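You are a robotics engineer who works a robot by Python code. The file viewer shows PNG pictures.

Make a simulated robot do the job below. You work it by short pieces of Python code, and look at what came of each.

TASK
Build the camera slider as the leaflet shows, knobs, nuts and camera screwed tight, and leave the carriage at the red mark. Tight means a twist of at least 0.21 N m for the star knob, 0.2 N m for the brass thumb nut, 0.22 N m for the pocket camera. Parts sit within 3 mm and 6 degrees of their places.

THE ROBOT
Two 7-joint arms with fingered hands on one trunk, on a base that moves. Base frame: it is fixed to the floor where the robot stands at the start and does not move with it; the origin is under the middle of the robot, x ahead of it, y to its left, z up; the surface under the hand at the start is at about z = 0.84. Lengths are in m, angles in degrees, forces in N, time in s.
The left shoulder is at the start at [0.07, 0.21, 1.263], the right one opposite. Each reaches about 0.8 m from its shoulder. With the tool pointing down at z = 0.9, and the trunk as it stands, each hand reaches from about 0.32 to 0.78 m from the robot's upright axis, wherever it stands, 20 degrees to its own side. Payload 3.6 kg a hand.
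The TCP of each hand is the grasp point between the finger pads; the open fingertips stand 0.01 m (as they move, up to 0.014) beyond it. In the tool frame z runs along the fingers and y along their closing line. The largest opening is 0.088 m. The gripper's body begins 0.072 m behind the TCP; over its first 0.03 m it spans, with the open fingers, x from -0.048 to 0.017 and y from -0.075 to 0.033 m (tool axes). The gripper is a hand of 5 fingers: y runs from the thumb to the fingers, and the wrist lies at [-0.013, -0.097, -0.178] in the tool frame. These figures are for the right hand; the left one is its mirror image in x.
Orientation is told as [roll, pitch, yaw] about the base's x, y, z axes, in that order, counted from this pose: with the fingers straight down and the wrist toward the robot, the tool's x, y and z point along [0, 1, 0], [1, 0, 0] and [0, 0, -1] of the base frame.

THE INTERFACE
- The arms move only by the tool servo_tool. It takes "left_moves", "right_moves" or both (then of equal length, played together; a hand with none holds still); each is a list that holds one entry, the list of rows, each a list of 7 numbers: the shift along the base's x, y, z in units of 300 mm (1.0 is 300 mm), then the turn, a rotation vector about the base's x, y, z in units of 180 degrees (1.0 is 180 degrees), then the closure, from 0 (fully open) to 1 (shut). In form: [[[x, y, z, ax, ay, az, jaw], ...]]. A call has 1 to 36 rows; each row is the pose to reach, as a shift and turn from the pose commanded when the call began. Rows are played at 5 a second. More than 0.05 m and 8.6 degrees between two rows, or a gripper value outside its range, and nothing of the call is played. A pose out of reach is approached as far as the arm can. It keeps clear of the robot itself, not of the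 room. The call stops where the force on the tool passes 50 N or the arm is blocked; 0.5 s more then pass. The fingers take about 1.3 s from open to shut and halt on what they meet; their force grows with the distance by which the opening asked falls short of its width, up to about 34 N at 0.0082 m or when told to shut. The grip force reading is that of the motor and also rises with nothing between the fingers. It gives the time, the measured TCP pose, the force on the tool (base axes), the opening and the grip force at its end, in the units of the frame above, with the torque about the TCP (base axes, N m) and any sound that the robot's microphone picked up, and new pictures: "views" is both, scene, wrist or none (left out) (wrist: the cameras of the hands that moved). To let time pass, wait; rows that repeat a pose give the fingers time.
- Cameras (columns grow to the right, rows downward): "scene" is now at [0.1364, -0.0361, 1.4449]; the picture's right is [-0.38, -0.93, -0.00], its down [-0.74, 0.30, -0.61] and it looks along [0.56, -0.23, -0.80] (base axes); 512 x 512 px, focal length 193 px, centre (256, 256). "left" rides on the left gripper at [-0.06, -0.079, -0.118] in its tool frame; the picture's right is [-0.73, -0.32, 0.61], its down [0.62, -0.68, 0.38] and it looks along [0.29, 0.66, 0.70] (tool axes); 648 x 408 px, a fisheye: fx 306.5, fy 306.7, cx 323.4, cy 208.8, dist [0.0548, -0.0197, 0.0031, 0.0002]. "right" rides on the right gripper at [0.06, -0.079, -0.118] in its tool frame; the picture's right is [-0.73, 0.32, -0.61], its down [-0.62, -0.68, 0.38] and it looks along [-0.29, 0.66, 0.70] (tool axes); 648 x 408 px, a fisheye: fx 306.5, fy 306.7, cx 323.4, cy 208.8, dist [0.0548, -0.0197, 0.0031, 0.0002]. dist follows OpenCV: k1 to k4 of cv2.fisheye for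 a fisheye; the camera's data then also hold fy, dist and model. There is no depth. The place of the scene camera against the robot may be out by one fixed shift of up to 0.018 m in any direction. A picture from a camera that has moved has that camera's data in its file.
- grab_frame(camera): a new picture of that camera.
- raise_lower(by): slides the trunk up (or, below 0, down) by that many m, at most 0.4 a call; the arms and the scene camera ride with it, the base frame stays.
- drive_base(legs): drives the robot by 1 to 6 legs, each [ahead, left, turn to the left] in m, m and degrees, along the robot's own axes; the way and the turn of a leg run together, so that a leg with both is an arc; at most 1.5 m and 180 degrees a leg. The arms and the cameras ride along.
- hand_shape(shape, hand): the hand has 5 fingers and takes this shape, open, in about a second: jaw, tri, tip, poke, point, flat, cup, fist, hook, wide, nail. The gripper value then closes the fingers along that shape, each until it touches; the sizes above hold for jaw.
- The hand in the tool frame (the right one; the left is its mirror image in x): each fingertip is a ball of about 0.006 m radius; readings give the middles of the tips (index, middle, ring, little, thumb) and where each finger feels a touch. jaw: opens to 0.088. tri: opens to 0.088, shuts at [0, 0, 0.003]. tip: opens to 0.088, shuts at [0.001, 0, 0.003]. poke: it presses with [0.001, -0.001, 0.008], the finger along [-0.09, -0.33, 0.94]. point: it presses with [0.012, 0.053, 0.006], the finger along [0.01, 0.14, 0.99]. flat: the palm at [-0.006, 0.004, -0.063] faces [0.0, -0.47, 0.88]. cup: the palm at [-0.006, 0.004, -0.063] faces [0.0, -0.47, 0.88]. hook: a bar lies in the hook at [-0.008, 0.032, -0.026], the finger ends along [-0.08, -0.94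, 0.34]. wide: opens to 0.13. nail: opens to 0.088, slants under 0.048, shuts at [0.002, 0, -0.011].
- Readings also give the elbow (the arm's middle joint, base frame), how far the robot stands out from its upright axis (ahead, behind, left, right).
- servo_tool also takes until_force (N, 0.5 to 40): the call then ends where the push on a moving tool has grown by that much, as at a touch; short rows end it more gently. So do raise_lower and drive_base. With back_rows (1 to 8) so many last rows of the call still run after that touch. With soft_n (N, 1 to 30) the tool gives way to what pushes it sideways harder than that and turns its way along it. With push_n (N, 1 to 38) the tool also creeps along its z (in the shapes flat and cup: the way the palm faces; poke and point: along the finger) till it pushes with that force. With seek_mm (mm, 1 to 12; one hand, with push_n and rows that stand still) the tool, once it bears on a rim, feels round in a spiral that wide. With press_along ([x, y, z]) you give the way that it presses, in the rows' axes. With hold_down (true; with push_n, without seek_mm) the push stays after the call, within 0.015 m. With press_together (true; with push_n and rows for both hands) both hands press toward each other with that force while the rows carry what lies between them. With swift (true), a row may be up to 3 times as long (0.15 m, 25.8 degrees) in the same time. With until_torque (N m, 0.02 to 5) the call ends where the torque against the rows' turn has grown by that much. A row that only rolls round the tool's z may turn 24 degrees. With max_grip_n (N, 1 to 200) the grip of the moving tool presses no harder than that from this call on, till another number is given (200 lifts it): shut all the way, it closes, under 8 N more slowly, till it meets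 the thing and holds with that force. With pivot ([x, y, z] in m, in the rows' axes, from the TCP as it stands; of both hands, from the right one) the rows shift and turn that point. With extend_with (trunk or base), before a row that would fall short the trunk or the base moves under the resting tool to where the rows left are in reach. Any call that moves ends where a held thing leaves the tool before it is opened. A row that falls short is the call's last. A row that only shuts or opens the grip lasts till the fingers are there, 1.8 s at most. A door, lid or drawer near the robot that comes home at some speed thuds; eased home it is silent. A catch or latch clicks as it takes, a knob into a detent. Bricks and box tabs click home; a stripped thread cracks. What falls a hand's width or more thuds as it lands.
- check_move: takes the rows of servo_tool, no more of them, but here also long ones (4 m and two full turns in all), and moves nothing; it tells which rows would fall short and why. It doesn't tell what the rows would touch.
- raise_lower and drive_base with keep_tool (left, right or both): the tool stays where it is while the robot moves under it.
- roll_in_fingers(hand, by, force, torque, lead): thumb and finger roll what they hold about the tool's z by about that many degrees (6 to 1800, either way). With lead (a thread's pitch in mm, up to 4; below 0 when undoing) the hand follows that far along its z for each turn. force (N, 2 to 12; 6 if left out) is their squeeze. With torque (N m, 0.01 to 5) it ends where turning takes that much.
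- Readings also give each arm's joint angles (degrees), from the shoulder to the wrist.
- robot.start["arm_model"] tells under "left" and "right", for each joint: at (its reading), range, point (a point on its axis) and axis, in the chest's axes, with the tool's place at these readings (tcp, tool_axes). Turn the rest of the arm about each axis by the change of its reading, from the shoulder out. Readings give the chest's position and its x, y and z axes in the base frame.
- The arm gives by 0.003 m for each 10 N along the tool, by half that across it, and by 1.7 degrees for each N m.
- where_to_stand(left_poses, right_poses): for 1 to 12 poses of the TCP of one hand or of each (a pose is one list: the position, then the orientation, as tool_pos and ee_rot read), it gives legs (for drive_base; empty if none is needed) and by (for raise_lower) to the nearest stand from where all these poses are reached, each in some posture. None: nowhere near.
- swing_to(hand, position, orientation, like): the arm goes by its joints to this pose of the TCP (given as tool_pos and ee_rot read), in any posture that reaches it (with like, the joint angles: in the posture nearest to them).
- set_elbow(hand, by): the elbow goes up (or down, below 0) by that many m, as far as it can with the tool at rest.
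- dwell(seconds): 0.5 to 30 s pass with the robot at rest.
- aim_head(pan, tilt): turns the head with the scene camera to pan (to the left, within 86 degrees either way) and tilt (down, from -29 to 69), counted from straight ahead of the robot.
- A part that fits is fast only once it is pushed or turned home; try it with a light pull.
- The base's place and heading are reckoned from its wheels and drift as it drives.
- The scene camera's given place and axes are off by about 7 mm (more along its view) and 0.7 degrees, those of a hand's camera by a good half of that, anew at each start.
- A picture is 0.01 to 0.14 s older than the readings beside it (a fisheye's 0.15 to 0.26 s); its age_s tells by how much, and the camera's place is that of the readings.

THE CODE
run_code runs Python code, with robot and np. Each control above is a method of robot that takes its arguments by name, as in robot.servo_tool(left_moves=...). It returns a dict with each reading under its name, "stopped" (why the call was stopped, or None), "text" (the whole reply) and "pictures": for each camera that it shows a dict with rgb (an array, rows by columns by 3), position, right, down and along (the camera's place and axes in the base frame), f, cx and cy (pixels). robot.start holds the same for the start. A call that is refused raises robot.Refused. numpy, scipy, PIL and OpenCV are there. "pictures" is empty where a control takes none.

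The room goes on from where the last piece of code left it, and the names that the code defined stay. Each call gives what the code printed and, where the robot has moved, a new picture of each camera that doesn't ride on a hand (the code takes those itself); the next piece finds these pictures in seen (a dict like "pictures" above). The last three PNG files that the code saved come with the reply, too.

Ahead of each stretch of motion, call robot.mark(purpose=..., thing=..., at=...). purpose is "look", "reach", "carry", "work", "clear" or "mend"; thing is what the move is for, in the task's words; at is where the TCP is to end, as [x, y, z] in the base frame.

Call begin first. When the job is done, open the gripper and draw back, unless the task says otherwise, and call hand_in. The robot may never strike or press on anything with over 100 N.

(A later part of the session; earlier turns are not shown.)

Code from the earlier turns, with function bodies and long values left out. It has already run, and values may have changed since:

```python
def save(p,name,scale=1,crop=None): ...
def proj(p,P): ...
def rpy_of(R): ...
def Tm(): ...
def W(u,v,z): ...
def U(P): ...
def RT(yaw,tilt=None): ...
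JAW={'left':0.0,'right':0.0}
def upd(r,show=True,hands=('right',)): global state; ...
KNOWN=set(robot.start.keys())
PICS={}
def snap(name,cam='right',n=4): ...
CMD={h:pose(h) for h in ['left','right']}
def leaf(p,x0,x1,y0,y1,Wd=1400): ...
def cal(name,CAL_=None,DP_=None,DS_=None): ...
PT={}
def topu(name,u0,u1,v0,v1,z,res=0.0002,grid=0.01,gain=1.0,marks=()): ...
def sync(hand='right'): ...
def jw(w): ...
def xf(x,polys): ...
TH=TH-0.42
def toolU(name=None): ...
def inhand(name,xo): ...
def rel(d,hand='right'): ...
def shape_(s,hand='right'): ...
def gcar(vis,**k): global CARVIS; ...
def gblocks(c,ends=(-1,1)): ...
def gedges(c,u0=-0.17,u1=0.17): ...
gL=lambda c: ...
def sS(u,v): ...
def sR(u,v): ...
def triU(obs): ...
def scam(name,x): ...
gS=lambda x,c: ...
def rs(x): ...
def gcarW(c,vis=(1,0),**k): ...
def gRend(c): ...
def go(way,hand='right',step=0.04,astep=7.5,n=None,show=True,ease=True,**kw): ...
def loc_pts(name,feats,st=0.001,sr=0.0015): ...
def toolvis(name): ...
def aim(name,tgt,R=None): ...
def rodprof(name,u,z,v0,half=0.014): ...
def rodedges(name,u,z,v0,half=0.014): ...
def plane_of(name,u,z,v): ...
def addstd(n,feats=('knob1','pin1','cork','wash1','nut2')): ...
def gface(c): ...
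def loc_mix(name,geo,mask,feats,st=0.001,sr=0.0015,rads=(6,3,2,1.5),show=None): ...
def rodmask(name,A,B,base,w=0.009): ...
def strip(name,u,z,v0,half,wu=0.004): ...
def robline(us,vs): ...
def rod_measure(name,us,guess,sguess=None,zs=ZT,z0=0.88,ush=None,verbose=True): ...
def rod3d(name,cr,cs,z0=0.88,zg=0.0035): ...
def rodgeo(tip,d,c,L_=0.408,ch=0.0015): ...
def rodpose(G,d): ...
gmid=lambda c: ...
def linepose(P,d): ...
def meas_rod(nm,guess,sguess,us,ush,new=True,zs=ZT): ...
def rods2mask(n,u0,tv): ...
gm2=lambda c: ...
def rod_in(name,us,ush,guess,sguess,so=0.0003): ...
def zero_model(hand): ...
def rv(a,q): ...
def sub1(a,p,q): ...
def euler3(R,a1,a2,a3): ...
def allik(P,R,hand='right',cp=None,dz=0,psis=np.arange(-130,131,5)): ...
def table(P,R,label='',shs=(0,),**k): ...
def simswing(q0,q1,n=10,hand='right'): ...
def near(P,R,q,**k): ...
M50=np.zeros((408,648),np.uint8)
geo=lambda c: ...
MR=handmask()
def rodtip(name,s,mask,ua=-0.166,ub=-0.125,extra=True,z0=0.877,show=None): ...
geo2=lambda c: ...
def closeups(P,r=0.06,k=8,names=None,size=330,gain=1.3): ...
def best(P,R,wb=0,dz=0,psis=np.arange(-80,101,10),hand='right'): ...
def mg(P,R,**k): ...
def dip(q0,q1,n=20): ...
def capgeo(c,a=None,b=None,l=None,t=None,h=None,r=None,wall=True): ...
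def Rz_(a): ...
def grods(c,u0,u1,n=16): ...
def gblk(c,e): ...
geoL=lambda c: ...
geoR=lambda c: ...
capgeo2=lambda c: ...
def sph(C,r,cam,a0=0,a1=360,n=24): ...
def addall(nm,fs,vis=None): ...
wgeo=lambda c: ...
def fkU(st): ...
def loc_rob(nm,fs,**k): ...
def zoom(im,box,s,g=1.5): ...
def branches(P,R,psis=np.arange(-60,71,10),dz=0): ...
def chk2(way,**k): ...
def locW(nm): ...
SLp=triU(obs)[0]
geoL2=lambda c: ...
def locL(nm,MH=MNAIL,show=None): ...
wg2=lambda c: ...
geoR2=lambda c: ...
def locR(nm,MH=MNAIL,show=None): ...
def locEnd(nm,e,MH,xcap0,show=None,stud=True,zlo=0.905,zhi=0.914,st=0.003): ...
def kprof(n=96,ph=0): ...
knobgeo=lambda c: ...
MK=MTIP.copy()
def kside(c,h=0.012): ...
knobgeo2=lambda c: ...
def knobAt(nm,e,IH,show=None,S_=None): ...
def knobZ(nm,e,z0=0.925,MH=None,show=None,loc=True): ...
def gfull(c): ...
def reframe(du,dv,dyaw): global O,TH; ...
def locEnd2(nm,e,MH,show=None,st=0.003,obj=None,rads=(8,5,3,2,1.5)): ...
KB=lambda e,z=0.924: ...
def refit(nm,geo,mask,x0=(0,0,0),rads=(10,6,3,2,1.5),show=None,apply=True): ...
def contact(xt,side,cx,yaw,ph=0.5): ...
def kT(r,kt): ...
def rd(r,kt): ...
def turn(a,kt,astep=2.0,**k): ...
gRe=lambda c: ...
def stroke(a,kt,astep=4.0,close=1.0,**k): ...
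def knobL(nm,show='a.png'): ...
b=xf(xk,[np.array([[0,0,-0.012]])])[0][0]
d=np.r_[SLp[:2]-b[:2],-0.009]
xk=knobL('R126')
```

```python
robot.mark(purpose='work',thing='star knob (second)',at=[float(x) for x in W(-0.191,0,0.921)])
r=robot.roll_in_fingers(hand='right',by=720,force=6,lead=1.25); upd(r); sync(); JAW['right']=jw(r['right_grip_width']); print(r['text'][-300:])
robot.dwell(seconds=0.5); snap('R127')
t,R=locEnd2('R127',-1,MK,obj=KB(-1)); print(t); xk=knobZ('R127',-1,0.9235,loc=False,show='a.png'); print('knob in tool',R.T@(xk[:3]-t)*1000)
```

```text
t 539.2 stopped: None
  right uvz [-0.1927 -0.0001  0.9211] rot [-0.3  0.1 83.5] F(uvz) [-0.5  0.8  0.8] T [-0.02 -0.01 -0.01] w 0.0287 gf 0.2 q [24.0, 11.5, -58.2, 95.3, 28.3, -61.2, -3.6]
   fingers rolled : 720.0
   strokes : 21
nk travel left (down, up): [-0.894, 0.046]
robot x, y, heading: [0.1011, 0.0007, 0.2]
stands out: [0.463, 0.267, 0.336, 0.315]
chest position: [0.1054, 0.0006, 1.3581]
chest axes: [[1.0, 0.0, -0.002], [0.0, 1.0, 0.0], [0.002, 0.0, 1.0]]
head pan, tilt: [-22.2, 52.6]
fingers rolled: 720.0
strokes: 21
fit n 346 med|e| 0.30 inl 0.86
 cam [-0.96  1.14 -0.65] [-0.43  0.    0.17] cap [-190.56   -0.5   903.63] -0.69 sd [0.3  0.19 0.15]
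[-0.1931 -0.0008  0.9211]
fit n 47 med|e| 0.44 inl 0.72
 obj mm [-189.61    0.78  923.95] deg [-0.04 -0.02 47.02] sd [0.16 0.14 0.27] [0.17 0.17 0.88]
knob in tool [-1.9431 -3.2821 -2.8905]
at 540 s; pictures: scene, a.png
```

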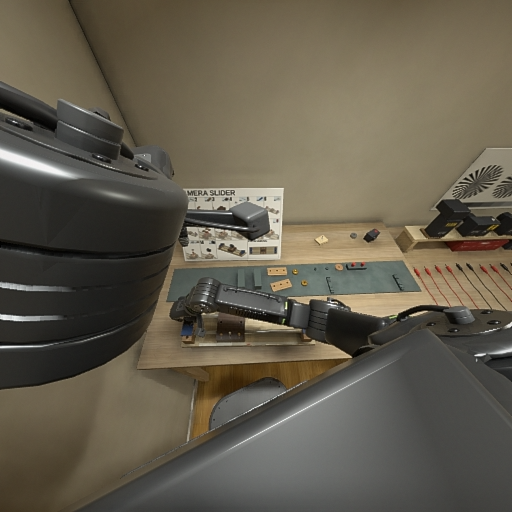

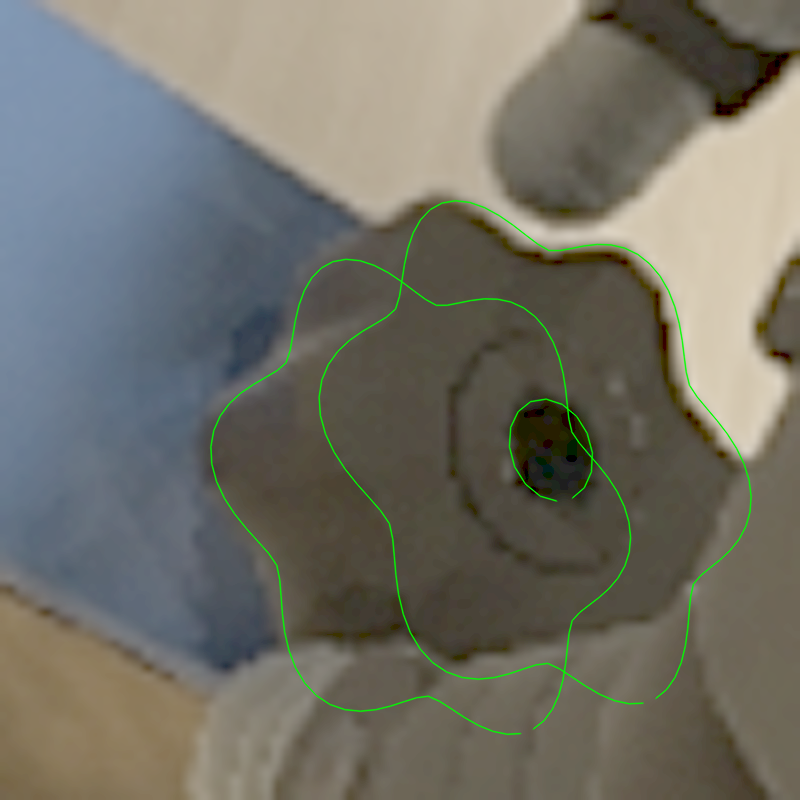

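```python
r=robot.roll_in_fingers(hand='right',by=300,force=6,lead=1.25); upd(r); sync(); JAW['right']=jw(r['right_grip_width']); print(r['text'][-100:])
robot.dwell(seconds=0.5); snap('R128')
t,R=locEnd2('R128',-1,MK,obj=KB(-1)); print(t); xk=knobZ('R128',-1,0.9225,loc=False,show='a.png'); print('knob in tool',R.T@(xk[:3]-t)*1000)
```

```text
t 564.6 stopped: None
  right uvz [-0.1921 -0.0009  0.9207] rot [-0.3  0.1 83.5] F(uvz) [ 0.4 -0.8 -1.3] T [-0.   -0.02 -0.02] w 0.0305 gf 0.1 q [24.0, 11.5, -58.2, 95.1, 28.3, -61.0, -3.7]
   left_mean force : [-0.02, 0.13, -0.11]
   right_mean force : [-1.35, -0.88, 0.03]
   fingers rolled : 302.0
   strokes : 11
[0.0, 1.0, 0.0], [0.0019, 0.0, 1.0]]
head pan, tilt: [-22.2, 52.6]
fingers rolled: 302.0
strokes: 11
fit n 344 med|e| 0.29 inl 0.85
 cam [0.06 1.01 0.6 ] [-0.49  0.    0.17] cap [-190.5    -0.53  903.6 ] -0.8 sd [0.3  0.19 0.15]
[-0.193  -0.0008  0.92  ]
fit n 45 med|e| 0.40 inl 0.69
 obj mm [-189.71    0.71  922.18] deg [-0.02 -0.02 53.87] sd [0.16 0.14 0.26] [0.17 0.17 0.79]
knob in tool [-1.898  -3.1289 -2.1971]
at 565 s; pictures: scene, a.png
```

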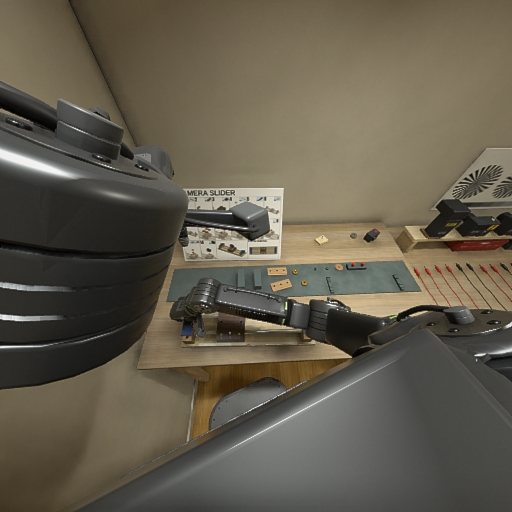

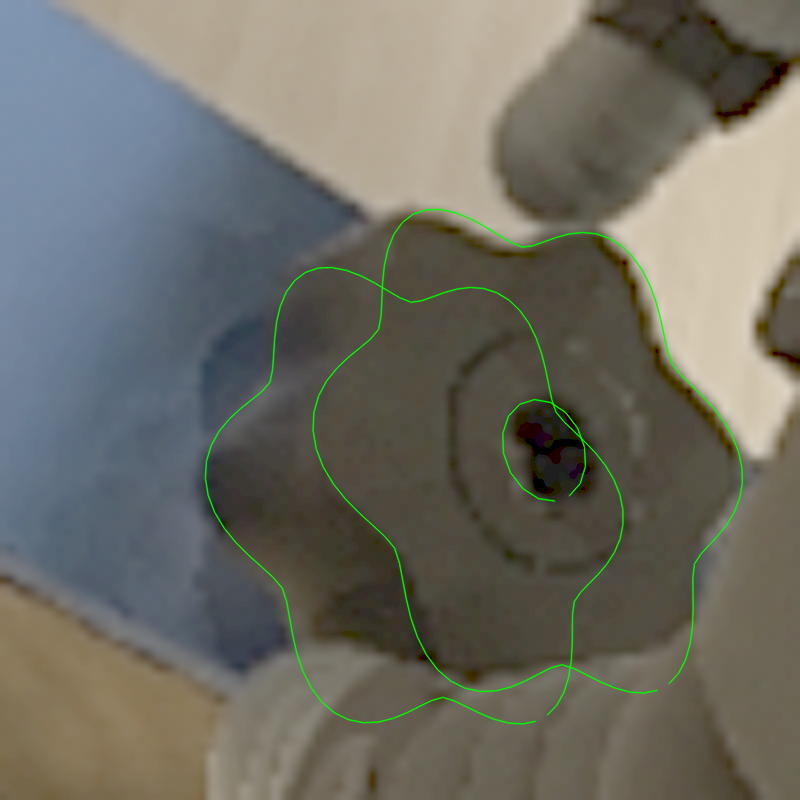

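```python
Rg=RT(108); kt=np.array([0.001,-0.0007,-0.0045]); tgt=np.r_[SLp[:2],0.9225]-(Tm().T@Rg)@kt
pos,Rc=aim('R128',tgt,Rg); print(U(pos),tgt)
robot.mark(purpose='reach',thing='star knob (second)',at=[float(x) for x in pos])
go([(rel([0,0,0.006]),None,jw(0.042)),(pos+[0,0,0.02],Rc,jw(0.05))],astep=9)
shape_('jaw')
go([(pos+[0,0,0.008],Rc,jw(0.056),0.008),(pos,Rc,jw(0.052),0.008)])
robot.dwell(seconds=0.5); snap('R129')
t,R=locEnd2('R129',-1,M50,obj=KB(-1),show='b.png'); print(t,rpy_of(R)); xk=knobZ('R129',-1,0.9225,MH=M50,loc=False,show='a.png'); print('knob in tool',R.T@(xk[:3]-t)*1000)
```

```text
[-0.1901  0.0013  0.9185] [-0.1907  0.0013  0.918 ]
t 566.8 stopped: None
  right uvz [-0.1901  0.0025  0.938 ] rot [ -0.4   0.2 107.9] F(uvz) [-0.4  0.   0.7] T [-0.01  0.03 -0.02] w 0.0514 gf 0.1 q [33.5, 13.5, -61.6, 90.6, 52.8, -63.0, -30.4]
   right joints allow a turn about the tool's z of : [80.0, -90.0]
  err mm [ 0.   1.2 -0.5] deg [ 0.02 -0.33  0.04] chest z 1.3581 elbow [ 0.182  -0.0234  1.1131]
t 567.7 stopped: None
  right uvz [-0.1904  0.0027  0.9381] rot [ -0.4   0.2 107.9] F(uvz) [ 0.  -0.6  0.1] T [-0.02 -0.01 -0.01] w 0.0805 gf 0.1 q [33.5, 13.4, -61.6, 90.6, 52.8, -63.0, -30.4]
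[[0.0049, 0.0469, 0.0025], [-0.0091, 0.0452, 0.0036], [-0.0229, 0.0407, 0.002], [-0.0365, 0.0405, -0.0119], [-0.0004, -0.0502, 0.0012]]
t 569.5 stopped: None
  right uvz [-0.1898  0.0031  0.9181] rot [ -0.5   0.2 107.9] F(uvz) [ 1.2 -0.1  0.3] T [-0.02  0.02  0.  ] w 0.0521 gf 0.0 q [32.5, 12.8, -62.2, 87.2, 52.7, -60.3, -32.8]
   right joints allow a turn about the tool's z of : [80.0, -80.0]
  err mm [ 0.3  1.9 -0.4] deg [ 0.12 -0.29  0.04] chest z 1.3581 elbow [ 0.1832 -0.0306  1.11  ]
fit n 278 med|e| 0.29 inl 0.89
 cam [ 1.01 -0.35 -0.45] [-0.36 -0.01  0.38] cap [-189.1    -0.31  903.41] 0.12 sd [0.31 0.24 0.14]
[-0.1909  0.0012  0.9176] [  -0.1239    0.1132 -161.7363]
fit n 27 med|e| 0.38 inl 0.70
 obj mm [-189.75    0.68  925.45] deg [-0.   -0.01 18.24] sd [0.19 0.12 0.28] [0.17 0.17 0.86]
knob in tool [ 0.8562 -0.9908 -7.8743]
at 570 s; pictures: scene, b.png, a.png
```

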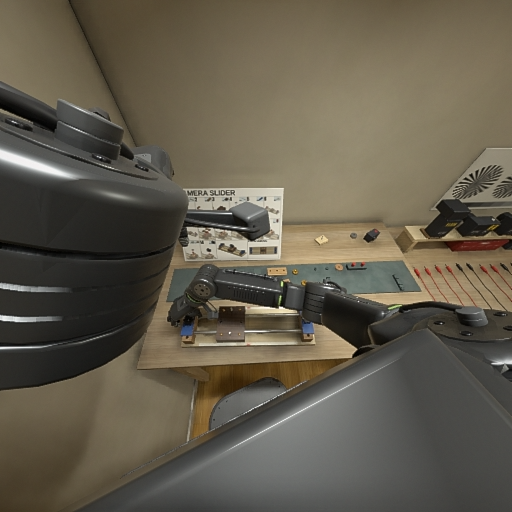

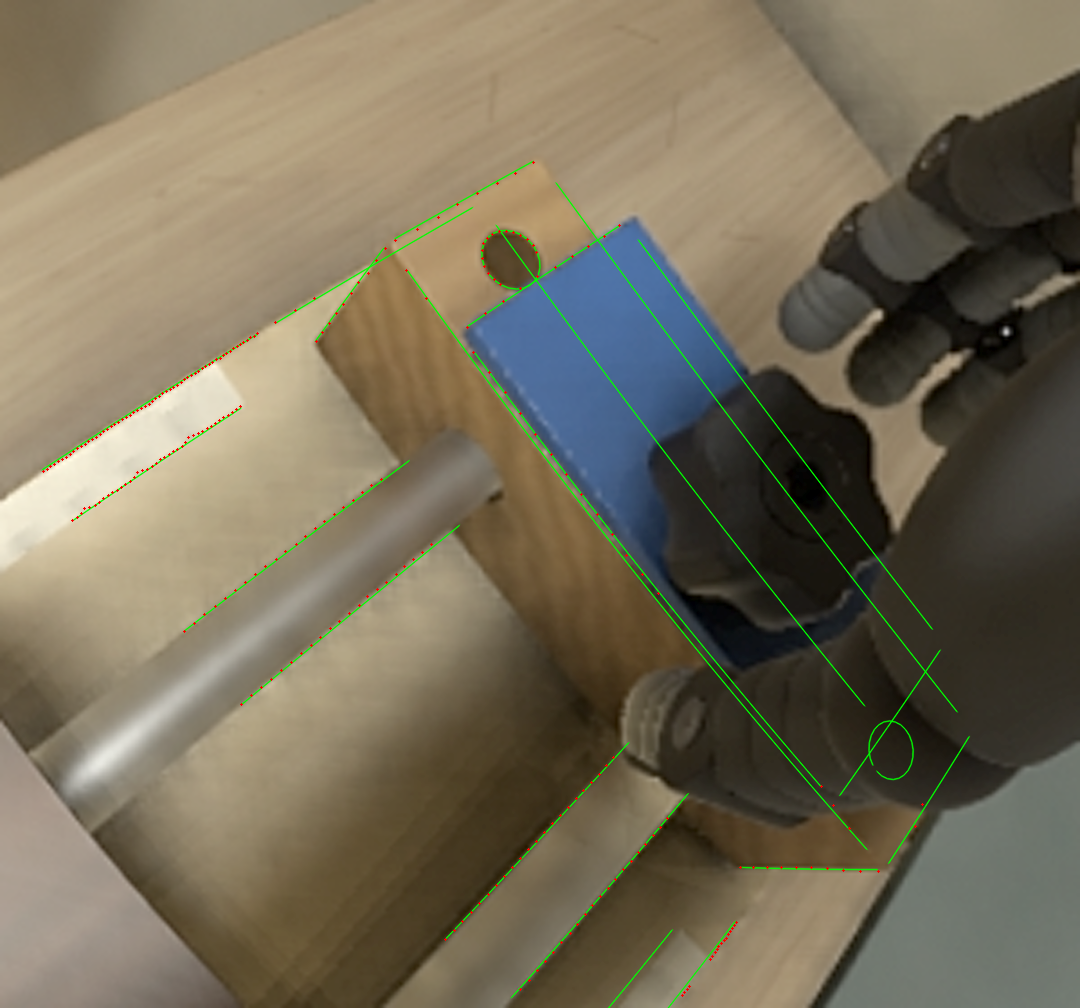

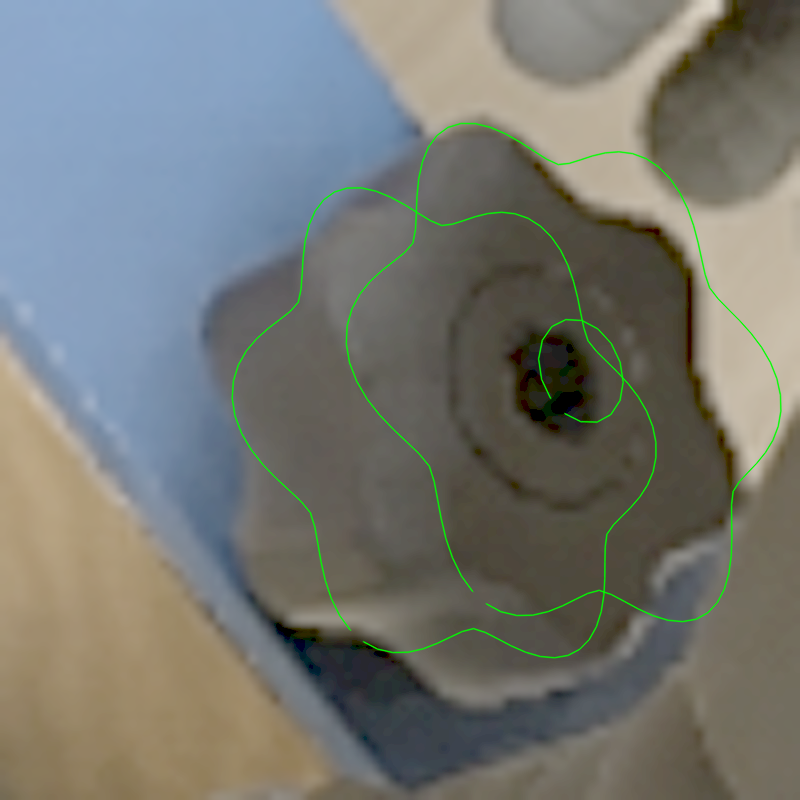

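```python
robot.mark(purpose='work',thing='star knob (second)',at=[float(x) for x in CMD['right'][0]])
kt=np.array([0.001,-0.001,0]); print(R.T@(np.r_[SLp[:2],0.9225]-t)*1000)
r=stroke(-68,kt,max_grip_n=200,until_torque=0.25); rd(r,kt); print(r['right_ft_torque'],r.get('right_touch'),r['right_joint angles'])
snap('R130',n=1); save(zoom(PICS['R130']['rgb'],(180,130,440,370),3.5,2.2),'a.png')
```

```text
[ 0.9547 -0.9342 -4.921 ]
  t 575.2 None yaw 39.9 F [-1.9 -0.  -0.6] twist -0.02 w 0.0191 gf 31.4 tips [[6.9, 17.8, 3.0], [-11.8, 16.8, 3.0], [-23.2, 11.3, 0.0], [-0.2, -14.6, 1.6]] [True, True, False, False, True] []
[0.04, -0.1, -0.02] [[0.0058, 0.0153, 0.0033], [-0.0104, 0.0153, 0.0029], None, None, [0.0002, -0.0119, 0.0008]] [9.6, 0.0, -51.2, 97.1, -13.5, -72.5, 34.8]
at 575 s; pictures: scene, a.png
```

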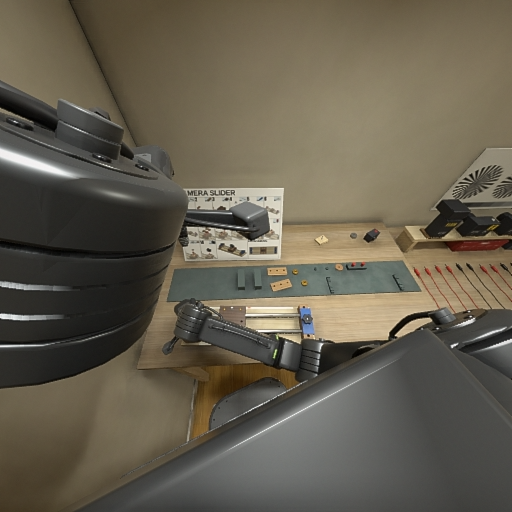

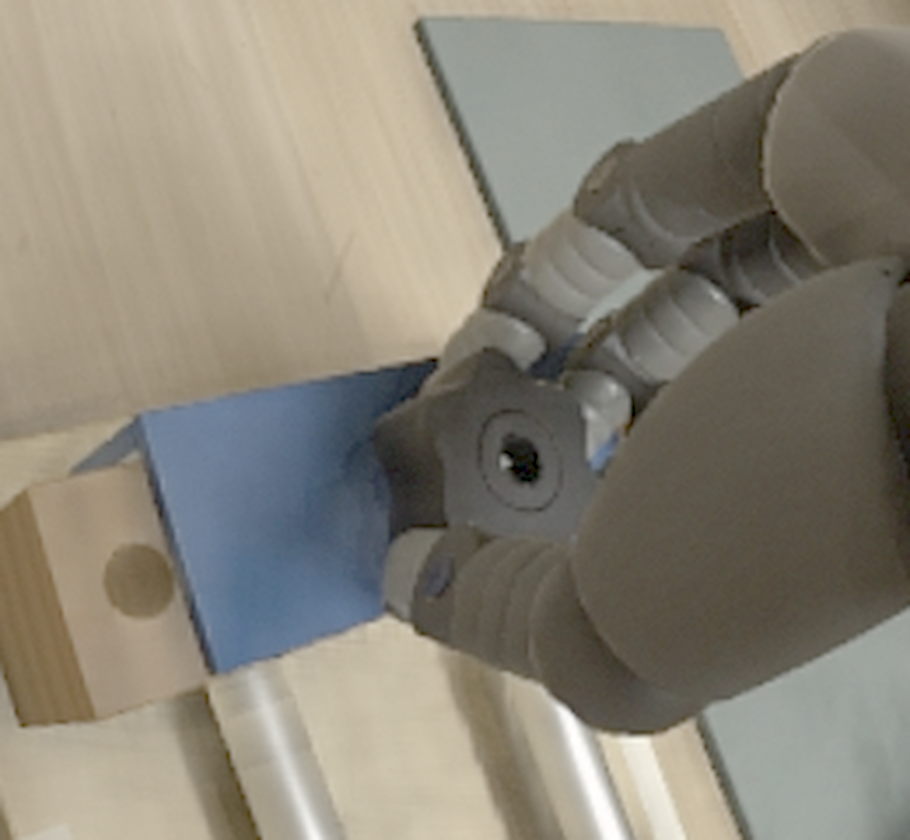

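```python
def back(yaw,c,kt,w=0.048,astep=14):
    """open and swing the hand back about the knob's axis c (base)"""
    p,R=CMD['right']; y0=rpy_of(R)[2]-TH; n=int(np.ceil(abs(yaw-y0)/astep)); way=[(p,R,jw(w))]
    off=p+R@np.array(kt)-c
    for i in range(1,n+1):
        Rn=Rz_((yaw-y0)*i/n)@R; way.append((c+off*(1-i/n)-Rn@np.array(kt),Rn,None))
    return go(way,astep=25,show=False)
def cycle(nm,yaw0,yaw1,c,dz=0):
    kt=np.array([0.0005,-0.0005,0]); r=back(yaw0,c,kt); robot.dwell(seconds=0.5); snap(nm)
    t,R=locEnd2(nm,-1,M50,obj=KB(-1),show='b.png'); k=R.T@(np.r_[SLp[:2],0.9225]-t); print(' knob in tool',k*1000,r['right_joint angles'])
    e=k-[0.0005,-0.0005,-0.0045]
    assert np.linalg.norm(e[:2])<0.004
    if np.linalg.norm(e[:2])>0.001: go([(CMD['right'][0]+CMD['right'][1]@e,None,jw(0.042))],show=False,ease=False)
    c=CMD['right'][0]+CMD['right'][1]@kt
    r=stroke(yaw1-yaw0,kt,astep=5,max_grip_n=200,until_torque=0.25); rd(r,kt); return r,c
c=CMD['right'][0]+CMD['right'][1]@kt
r,c=cycle('R131',125,40,c)
snap('R132',n=1); save(zoom(PICS['R132']['rgb'],(180,130,440,370),3.5,2.2),'a.png')
```

```text
fit n 292 med|e| 0.30 inl 0.88
 cam [-1.22 -0.31 -0.91] [-0.29 -0.02  0.96] cap [-188.78   -0.15  903.43] -0.21 sd [0.28 0.23 0.15]
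 knob in tool [-1.551  -2.4582 -5.4128] [37.9, 11.2, -65.0, 79.9, 66.9, -64.2, -53.4]
  t 585.3 stopped in row 16 (right hand): the torque grew by the amount asked; the commanded pose is now the measured one yaw 55.0 F [1.6 1.1 0.5] twist 0.25 w 0.0155 gf 34.0 tips [[4.2, 18.1, 4.2], [-10.3, 15.8, 3.0], [-22.9, 10.0, 0.3], [0.2, -16.9, 2.1]] [True, True, False, False, True] []
at 585 s; pictures: scene, b.png, a.png
```

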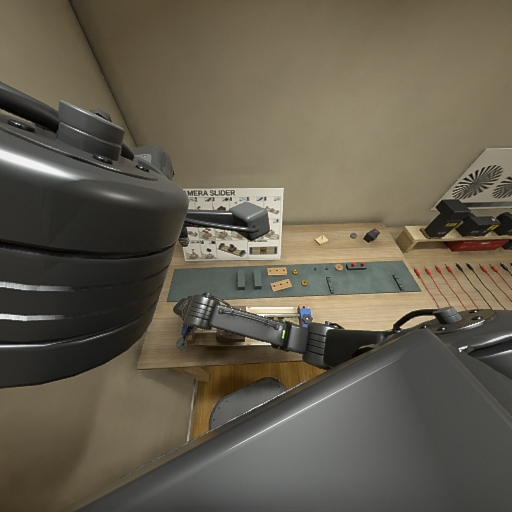

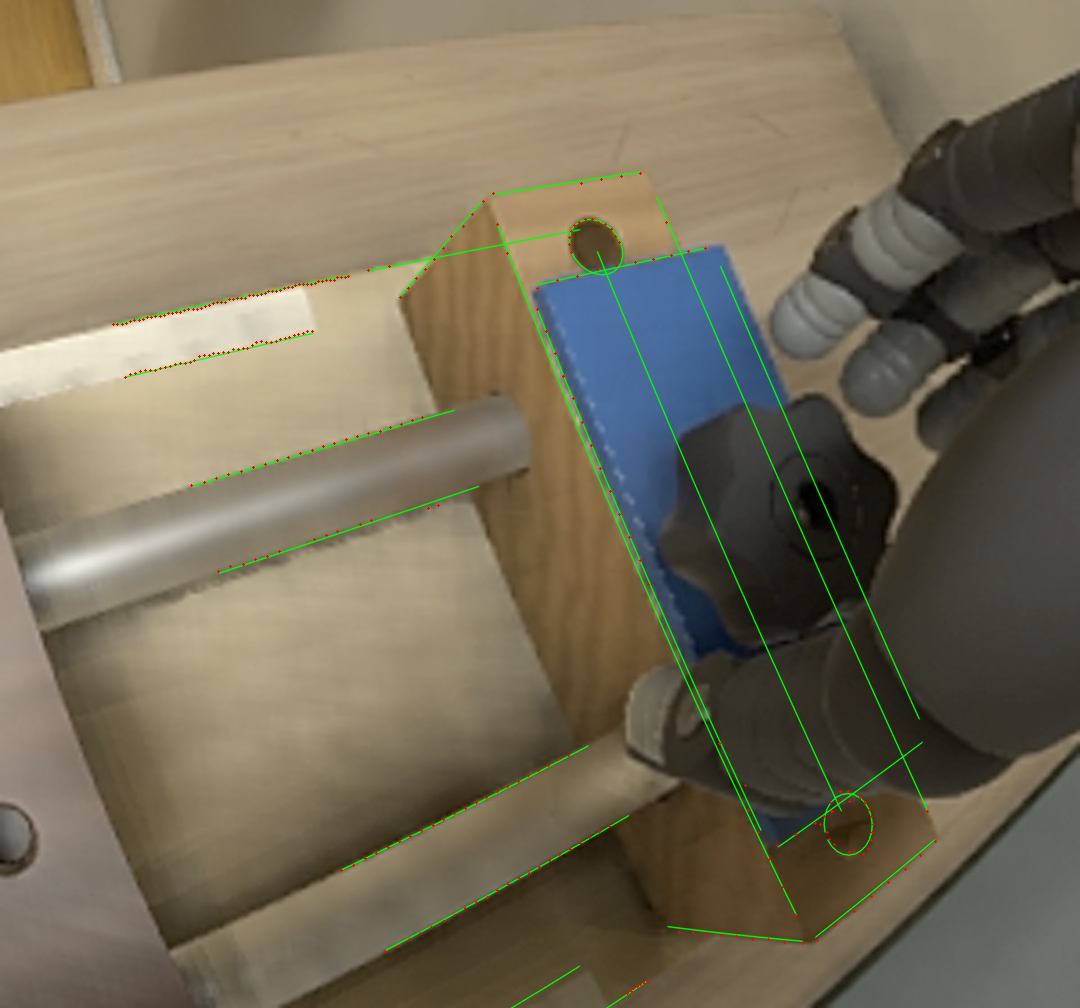

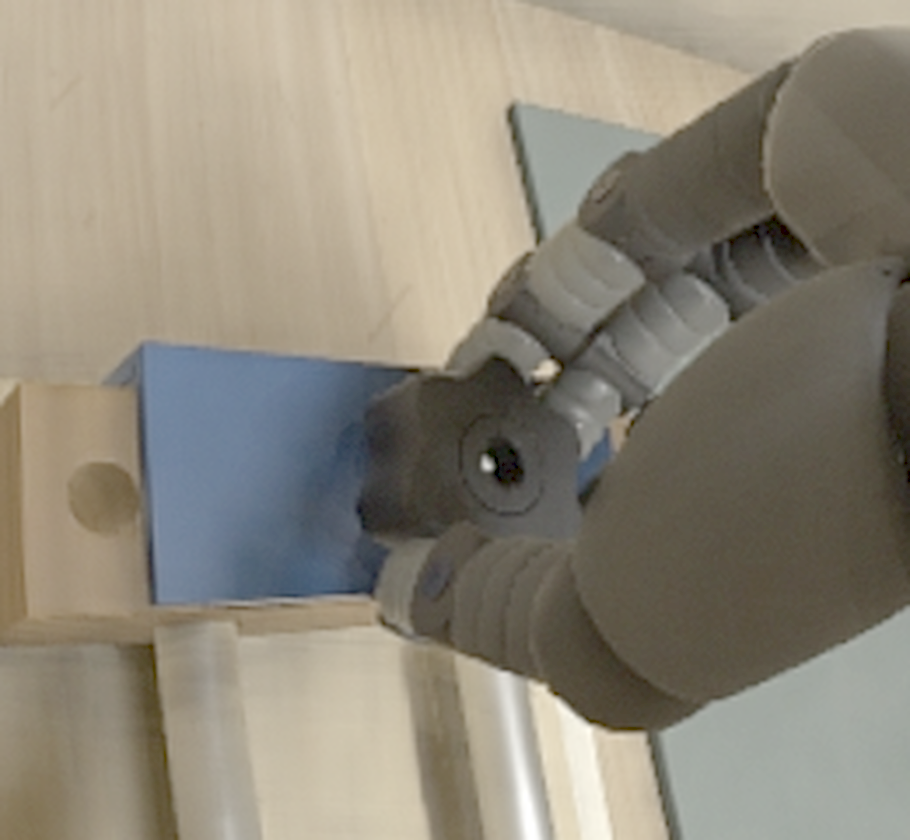

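```python
kt=np.array([0.0005,-0.0005,0])
r=turn(-5,kt,astep=2.5); rd(r,kt); print(r['right_ft_torque'])
print([k for k in r if k not in KNOWN])
```

```text
t 586.1 None yaw 50.5 F [0.9 2.  0.7] twist 0.23 w 0.0155 gf 33.5 tips [[4.2, 18.1, 4.2], [-10.3, 15.8, 3.0], [-22.9, 10.0, 0.3], [0.2, -16.9, 2.1]] [True, True, False, False, True] []
[0.05, -0.01, 0.23]
['right_touch', "right joints allow a turn about the tool's z of"]
at 586 s; pictures: scene
```

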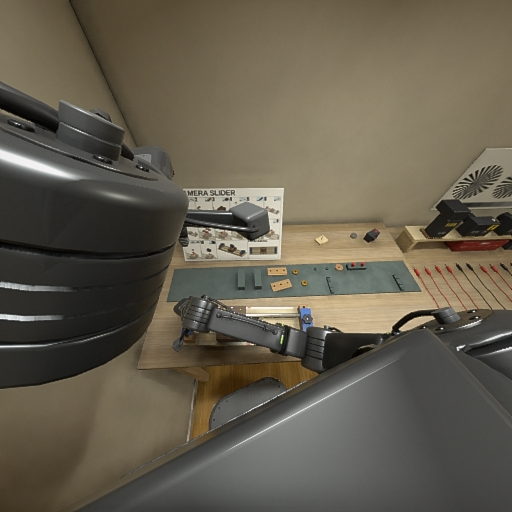

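```python
snap('R133')
for nm in('R132','R133'):
    t,R=locEnd2(nm,-1,M50,obj=KB(-1)); print(nm,t,rpy_of(R),rpy_of(toolU(nm)[1]))
save(np.hstack([zoom(PICS[n]['rgb'],(270,210,380,310),6,2.8) for n in('R132','R133')]),'a.png')
save(scam if False else zoom(snap('S_b','scene')['rgb'],(150,240,420,380),4,1.0),'b.png')
```

```text
fit n 290 med|e| 0.39 inl 0.77
 cam [-0.77 -2.84  0.33] [-0.37  0.11 -0.27] cap [-190.79    0.25  903.59] -0.63 sd [0.31 0.18 0.2 ]
R132 [-0.1898  0.0015  0.9178] [  0.3944   0.0605 144.902 ] [  0.     -0.1   144.989]
fit n 249 med|e| 0.43 inl 0.73
 cam [ 0.63 -1.4   1.4 ] [-0.41 -0.03  1.  ] cap [-190.25    0.95  903.65] -0.95 sd [0.31 0.23 0.21]
R133 [-0.1883  0.002   0.9189] [  0.4004   0.1375 141.5595] [  0.1     0.    140.489]
at 586 s; pictures: a.png, b.png
```

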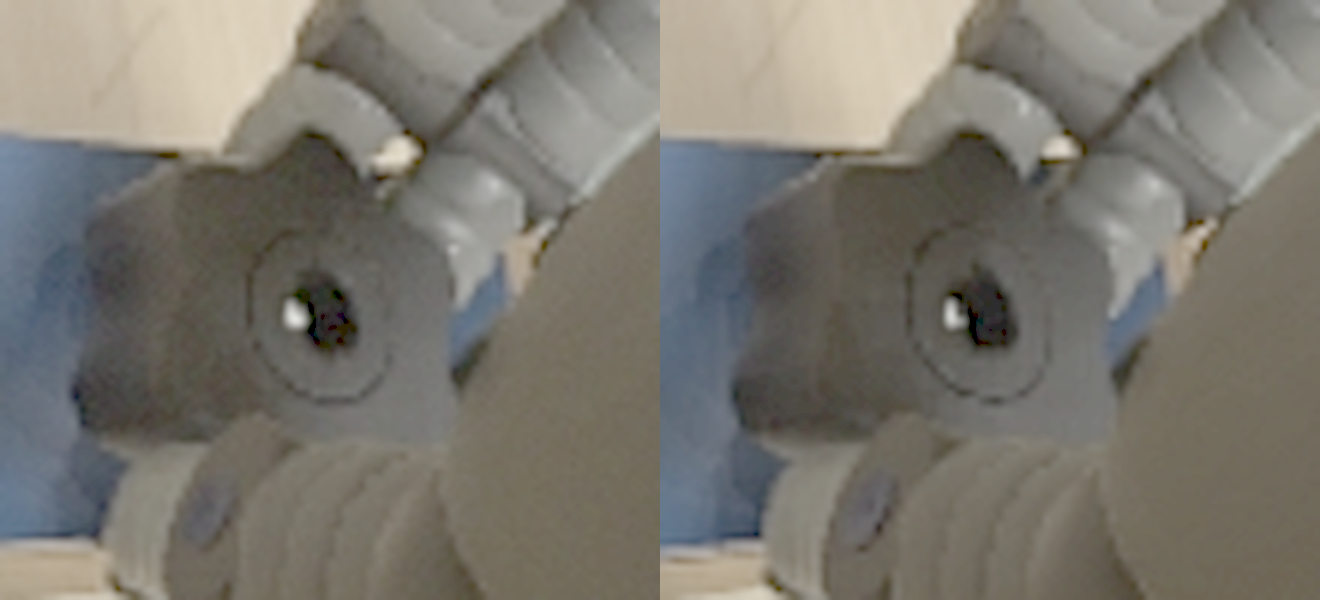

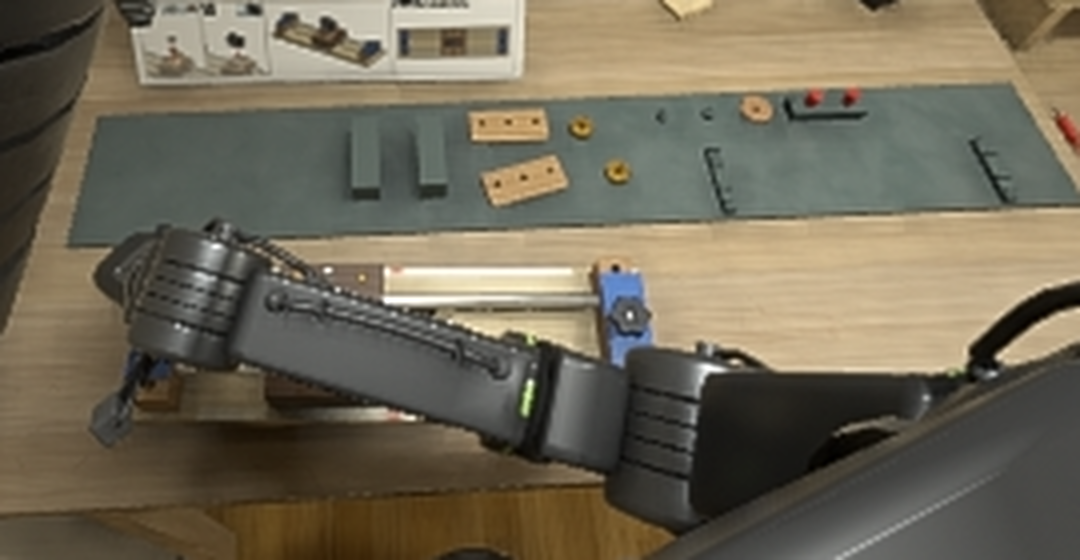

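```python
r=turn(-15,kt,astep=3,until_torque=0.06); rd(r,kt); print(r['right_ft_torque'],r['right_joint angles'])
snap('R134',n=2); save(np.hstack([zoom(PICS[n]['rgb'],(230,190,380,330),4.5,2.8) for n in('R133','R134')]),'a.png')
```

```text
t 587.7 None yaw 35.3 F [ 0.   1.1 -1.4] twist 0.27 w 0.0154 gf 34.1 tips [[4.1, 17.1, 4.4], [-8.7, 16.2, 2.6], [-22.9, 10.0, 0.3], [-2.9, -17.6, 2.0]] [True, True, False, False, True] []
[0.04, -0.05, 0.27] [9.6, -0.8, -51.5, 96.5, -16.2, -73.8, 39.4]
at 588 s; pictures: scene, a.png
```

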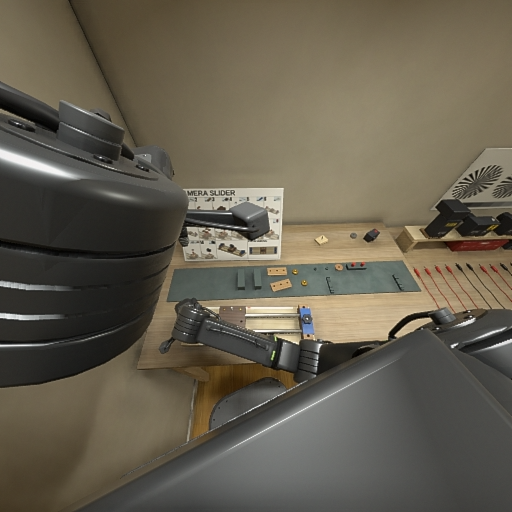

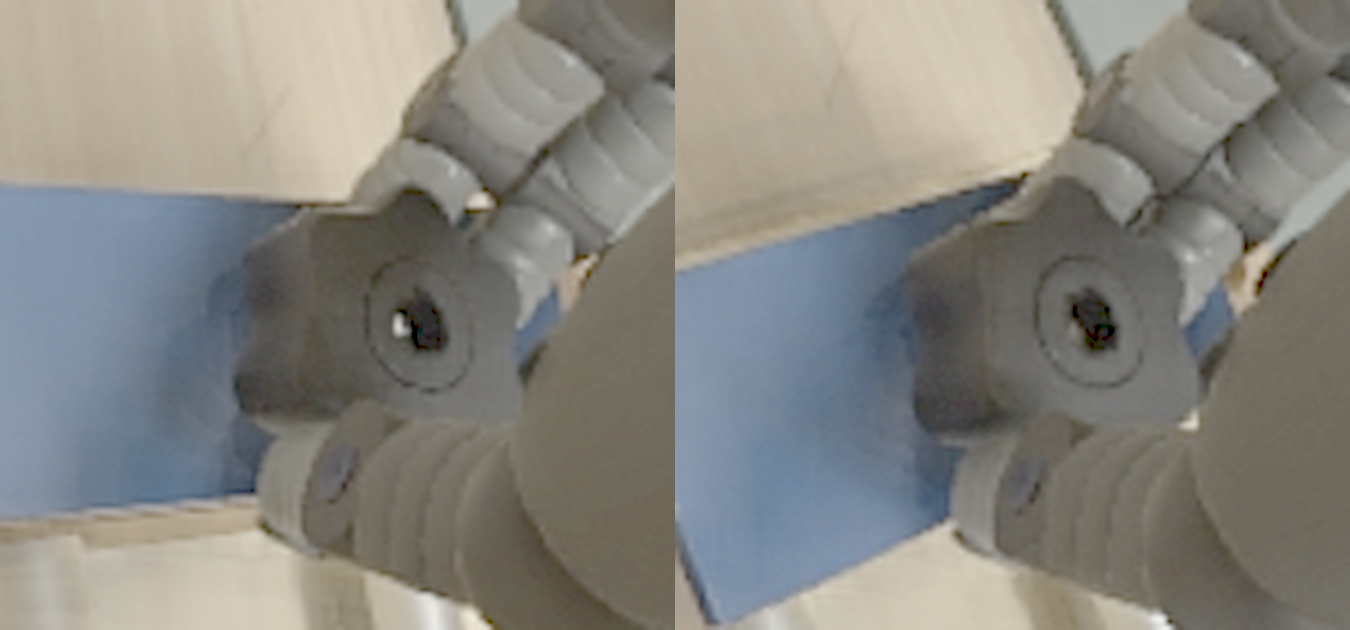

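```python
robot.mark(purpose='clear',thing='star knob (second)',at=[float(x) for x in W(-0.14,0.0,0.975)])
go([(None,None,jw(0.054)),(rel([0,0,0.025]),RT(45),None,0.02),(W(-0.14,0.0,0.975),RT(70),None)])
robot.dwell(seconds=0.5); snap('R135'); save(zoom(PICS['R135']['rgb'],(0,0,648,408),1.7,1.3),'a.png')
save(closeups(U(PT['s1b']),r=0.06,k=8),'b.png')
```

```text
t 591.1 stopped: None
  right uvz [-0.1408  0.0005  0.9745] rot [ 0.  -0.1 69.8] F(uvz) [-0.4  0.5  0. ] T [-0.03 -0.02 -0.01] w 0.0552 gf 0.0 q [19.2, 18.6, -54.0, 114.7, 19.8, -73.0, 12.9]
   right joints allow a turn about the tool's z of : [20.0, -180.0]
  err mm [-0.8  0.5 -0.5] deg [ 0.03  0.09 -0.21] chest z 1.3576 elbow [ 0.2342 -0.073   1.0832]
at 592 s; pictures: scene, a.png, b.png
```

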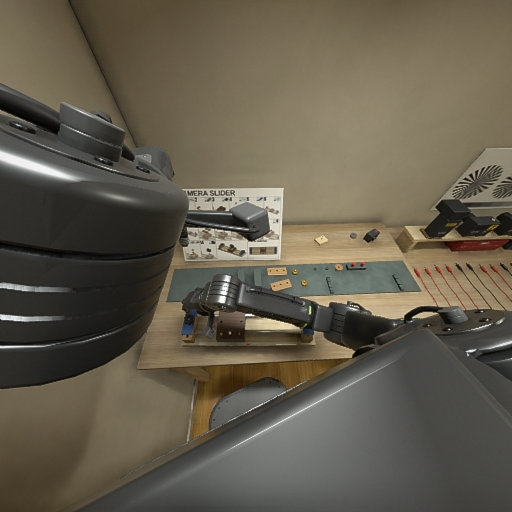

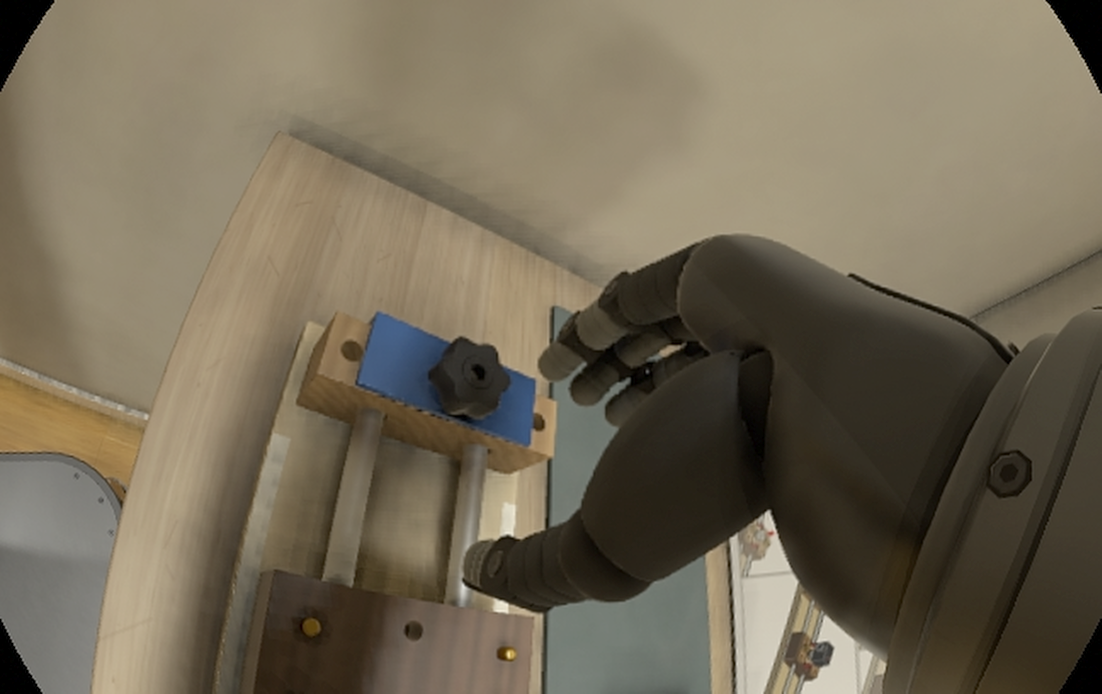

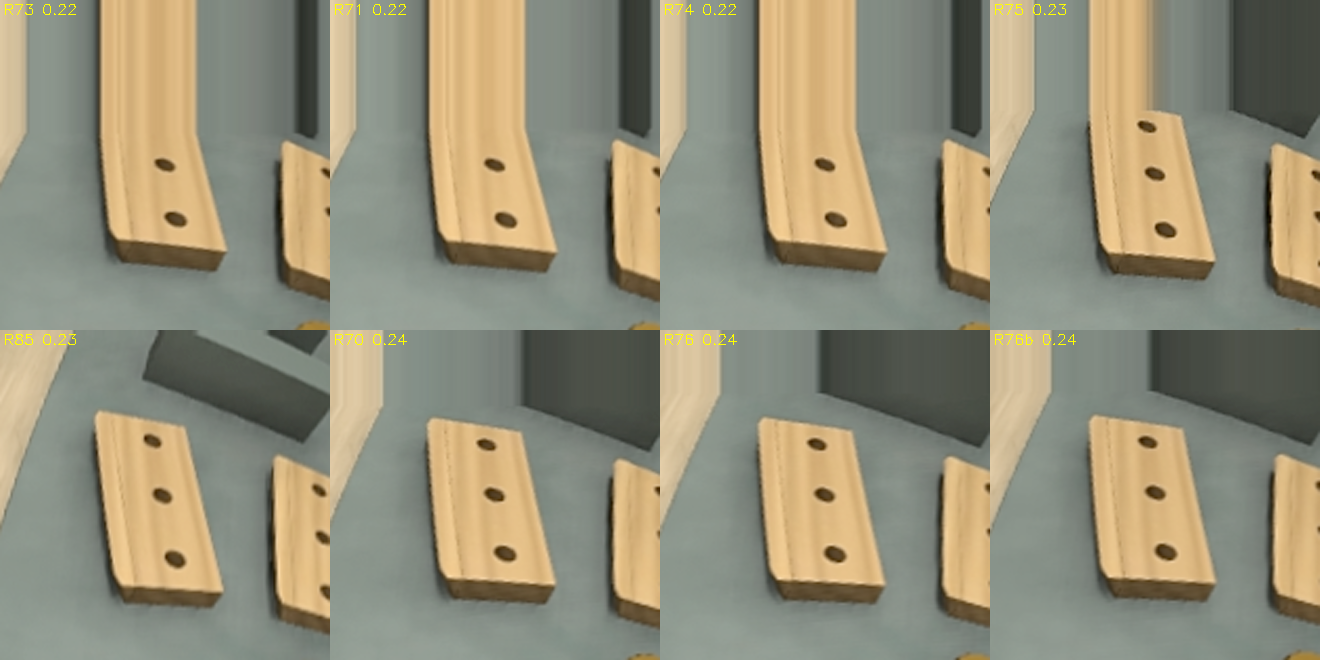

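```python
c=(U(PT['s1b'])+U(PT['s2b']))/2
ims=[topu(n,c[0]-0.06,c[0]+0.06,c[1]-0.07,c[1]+0.06,0.854,res=0.00025,grid=0.01,gain=1.1) for n in('R85','R70','R69')]
save(np.hstack(ims),'a.png')
# best leaflet views
L=[]
for n in PICS:
    if PICS[n]['cam']=='scene': continue
    p=cal(n); P=PT['lf8']; uv=proj(p,P); d=P-p['position']
    if 30<uv[0]<620 and 30<uv[1]<380 and (p['cam']!='right' or not MR[int(uv[1]),int(uv[0])]) and d@p['along']>0: L.append((round(np.linalg.norm(d),3),n,uv.round()))
print(sorted(L,key=lambda x:x[0])[:12])
n=sorted(L,key=lambda x:x[0])[0][1]; save(leaf(cal(n),0,1,0,1),'b.png')
```

```text
[(np.float64(0.304), 'R57', array([224., 101.])), (np.float64(0.311), 'R3', array([177., 200.])), (np.float64(0.396), 'R51', array([457., 106.])), (np.float64(0.396), 'R52', array([455., 108.])), (np.float64(0.404), 'R53', array([469., 126.])), (np.float64(0.405), 'R50', array([443., 119.])), (np.float64(0.423), 'R4', array([430., 365.])), (np.float64(0.45), 'R54', array([469., 104.])), (np.float64(0.458), 'R55', array([480., 120.])), (np.float64(0.503), 'R110', array([399.,  62.])), (np.float64(0.516), 'R109', array([456., 133.])), (np.float64(0.525), 'R115', array([450., 116.]))]
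at 592 s; pictures: a.png, b.png
```

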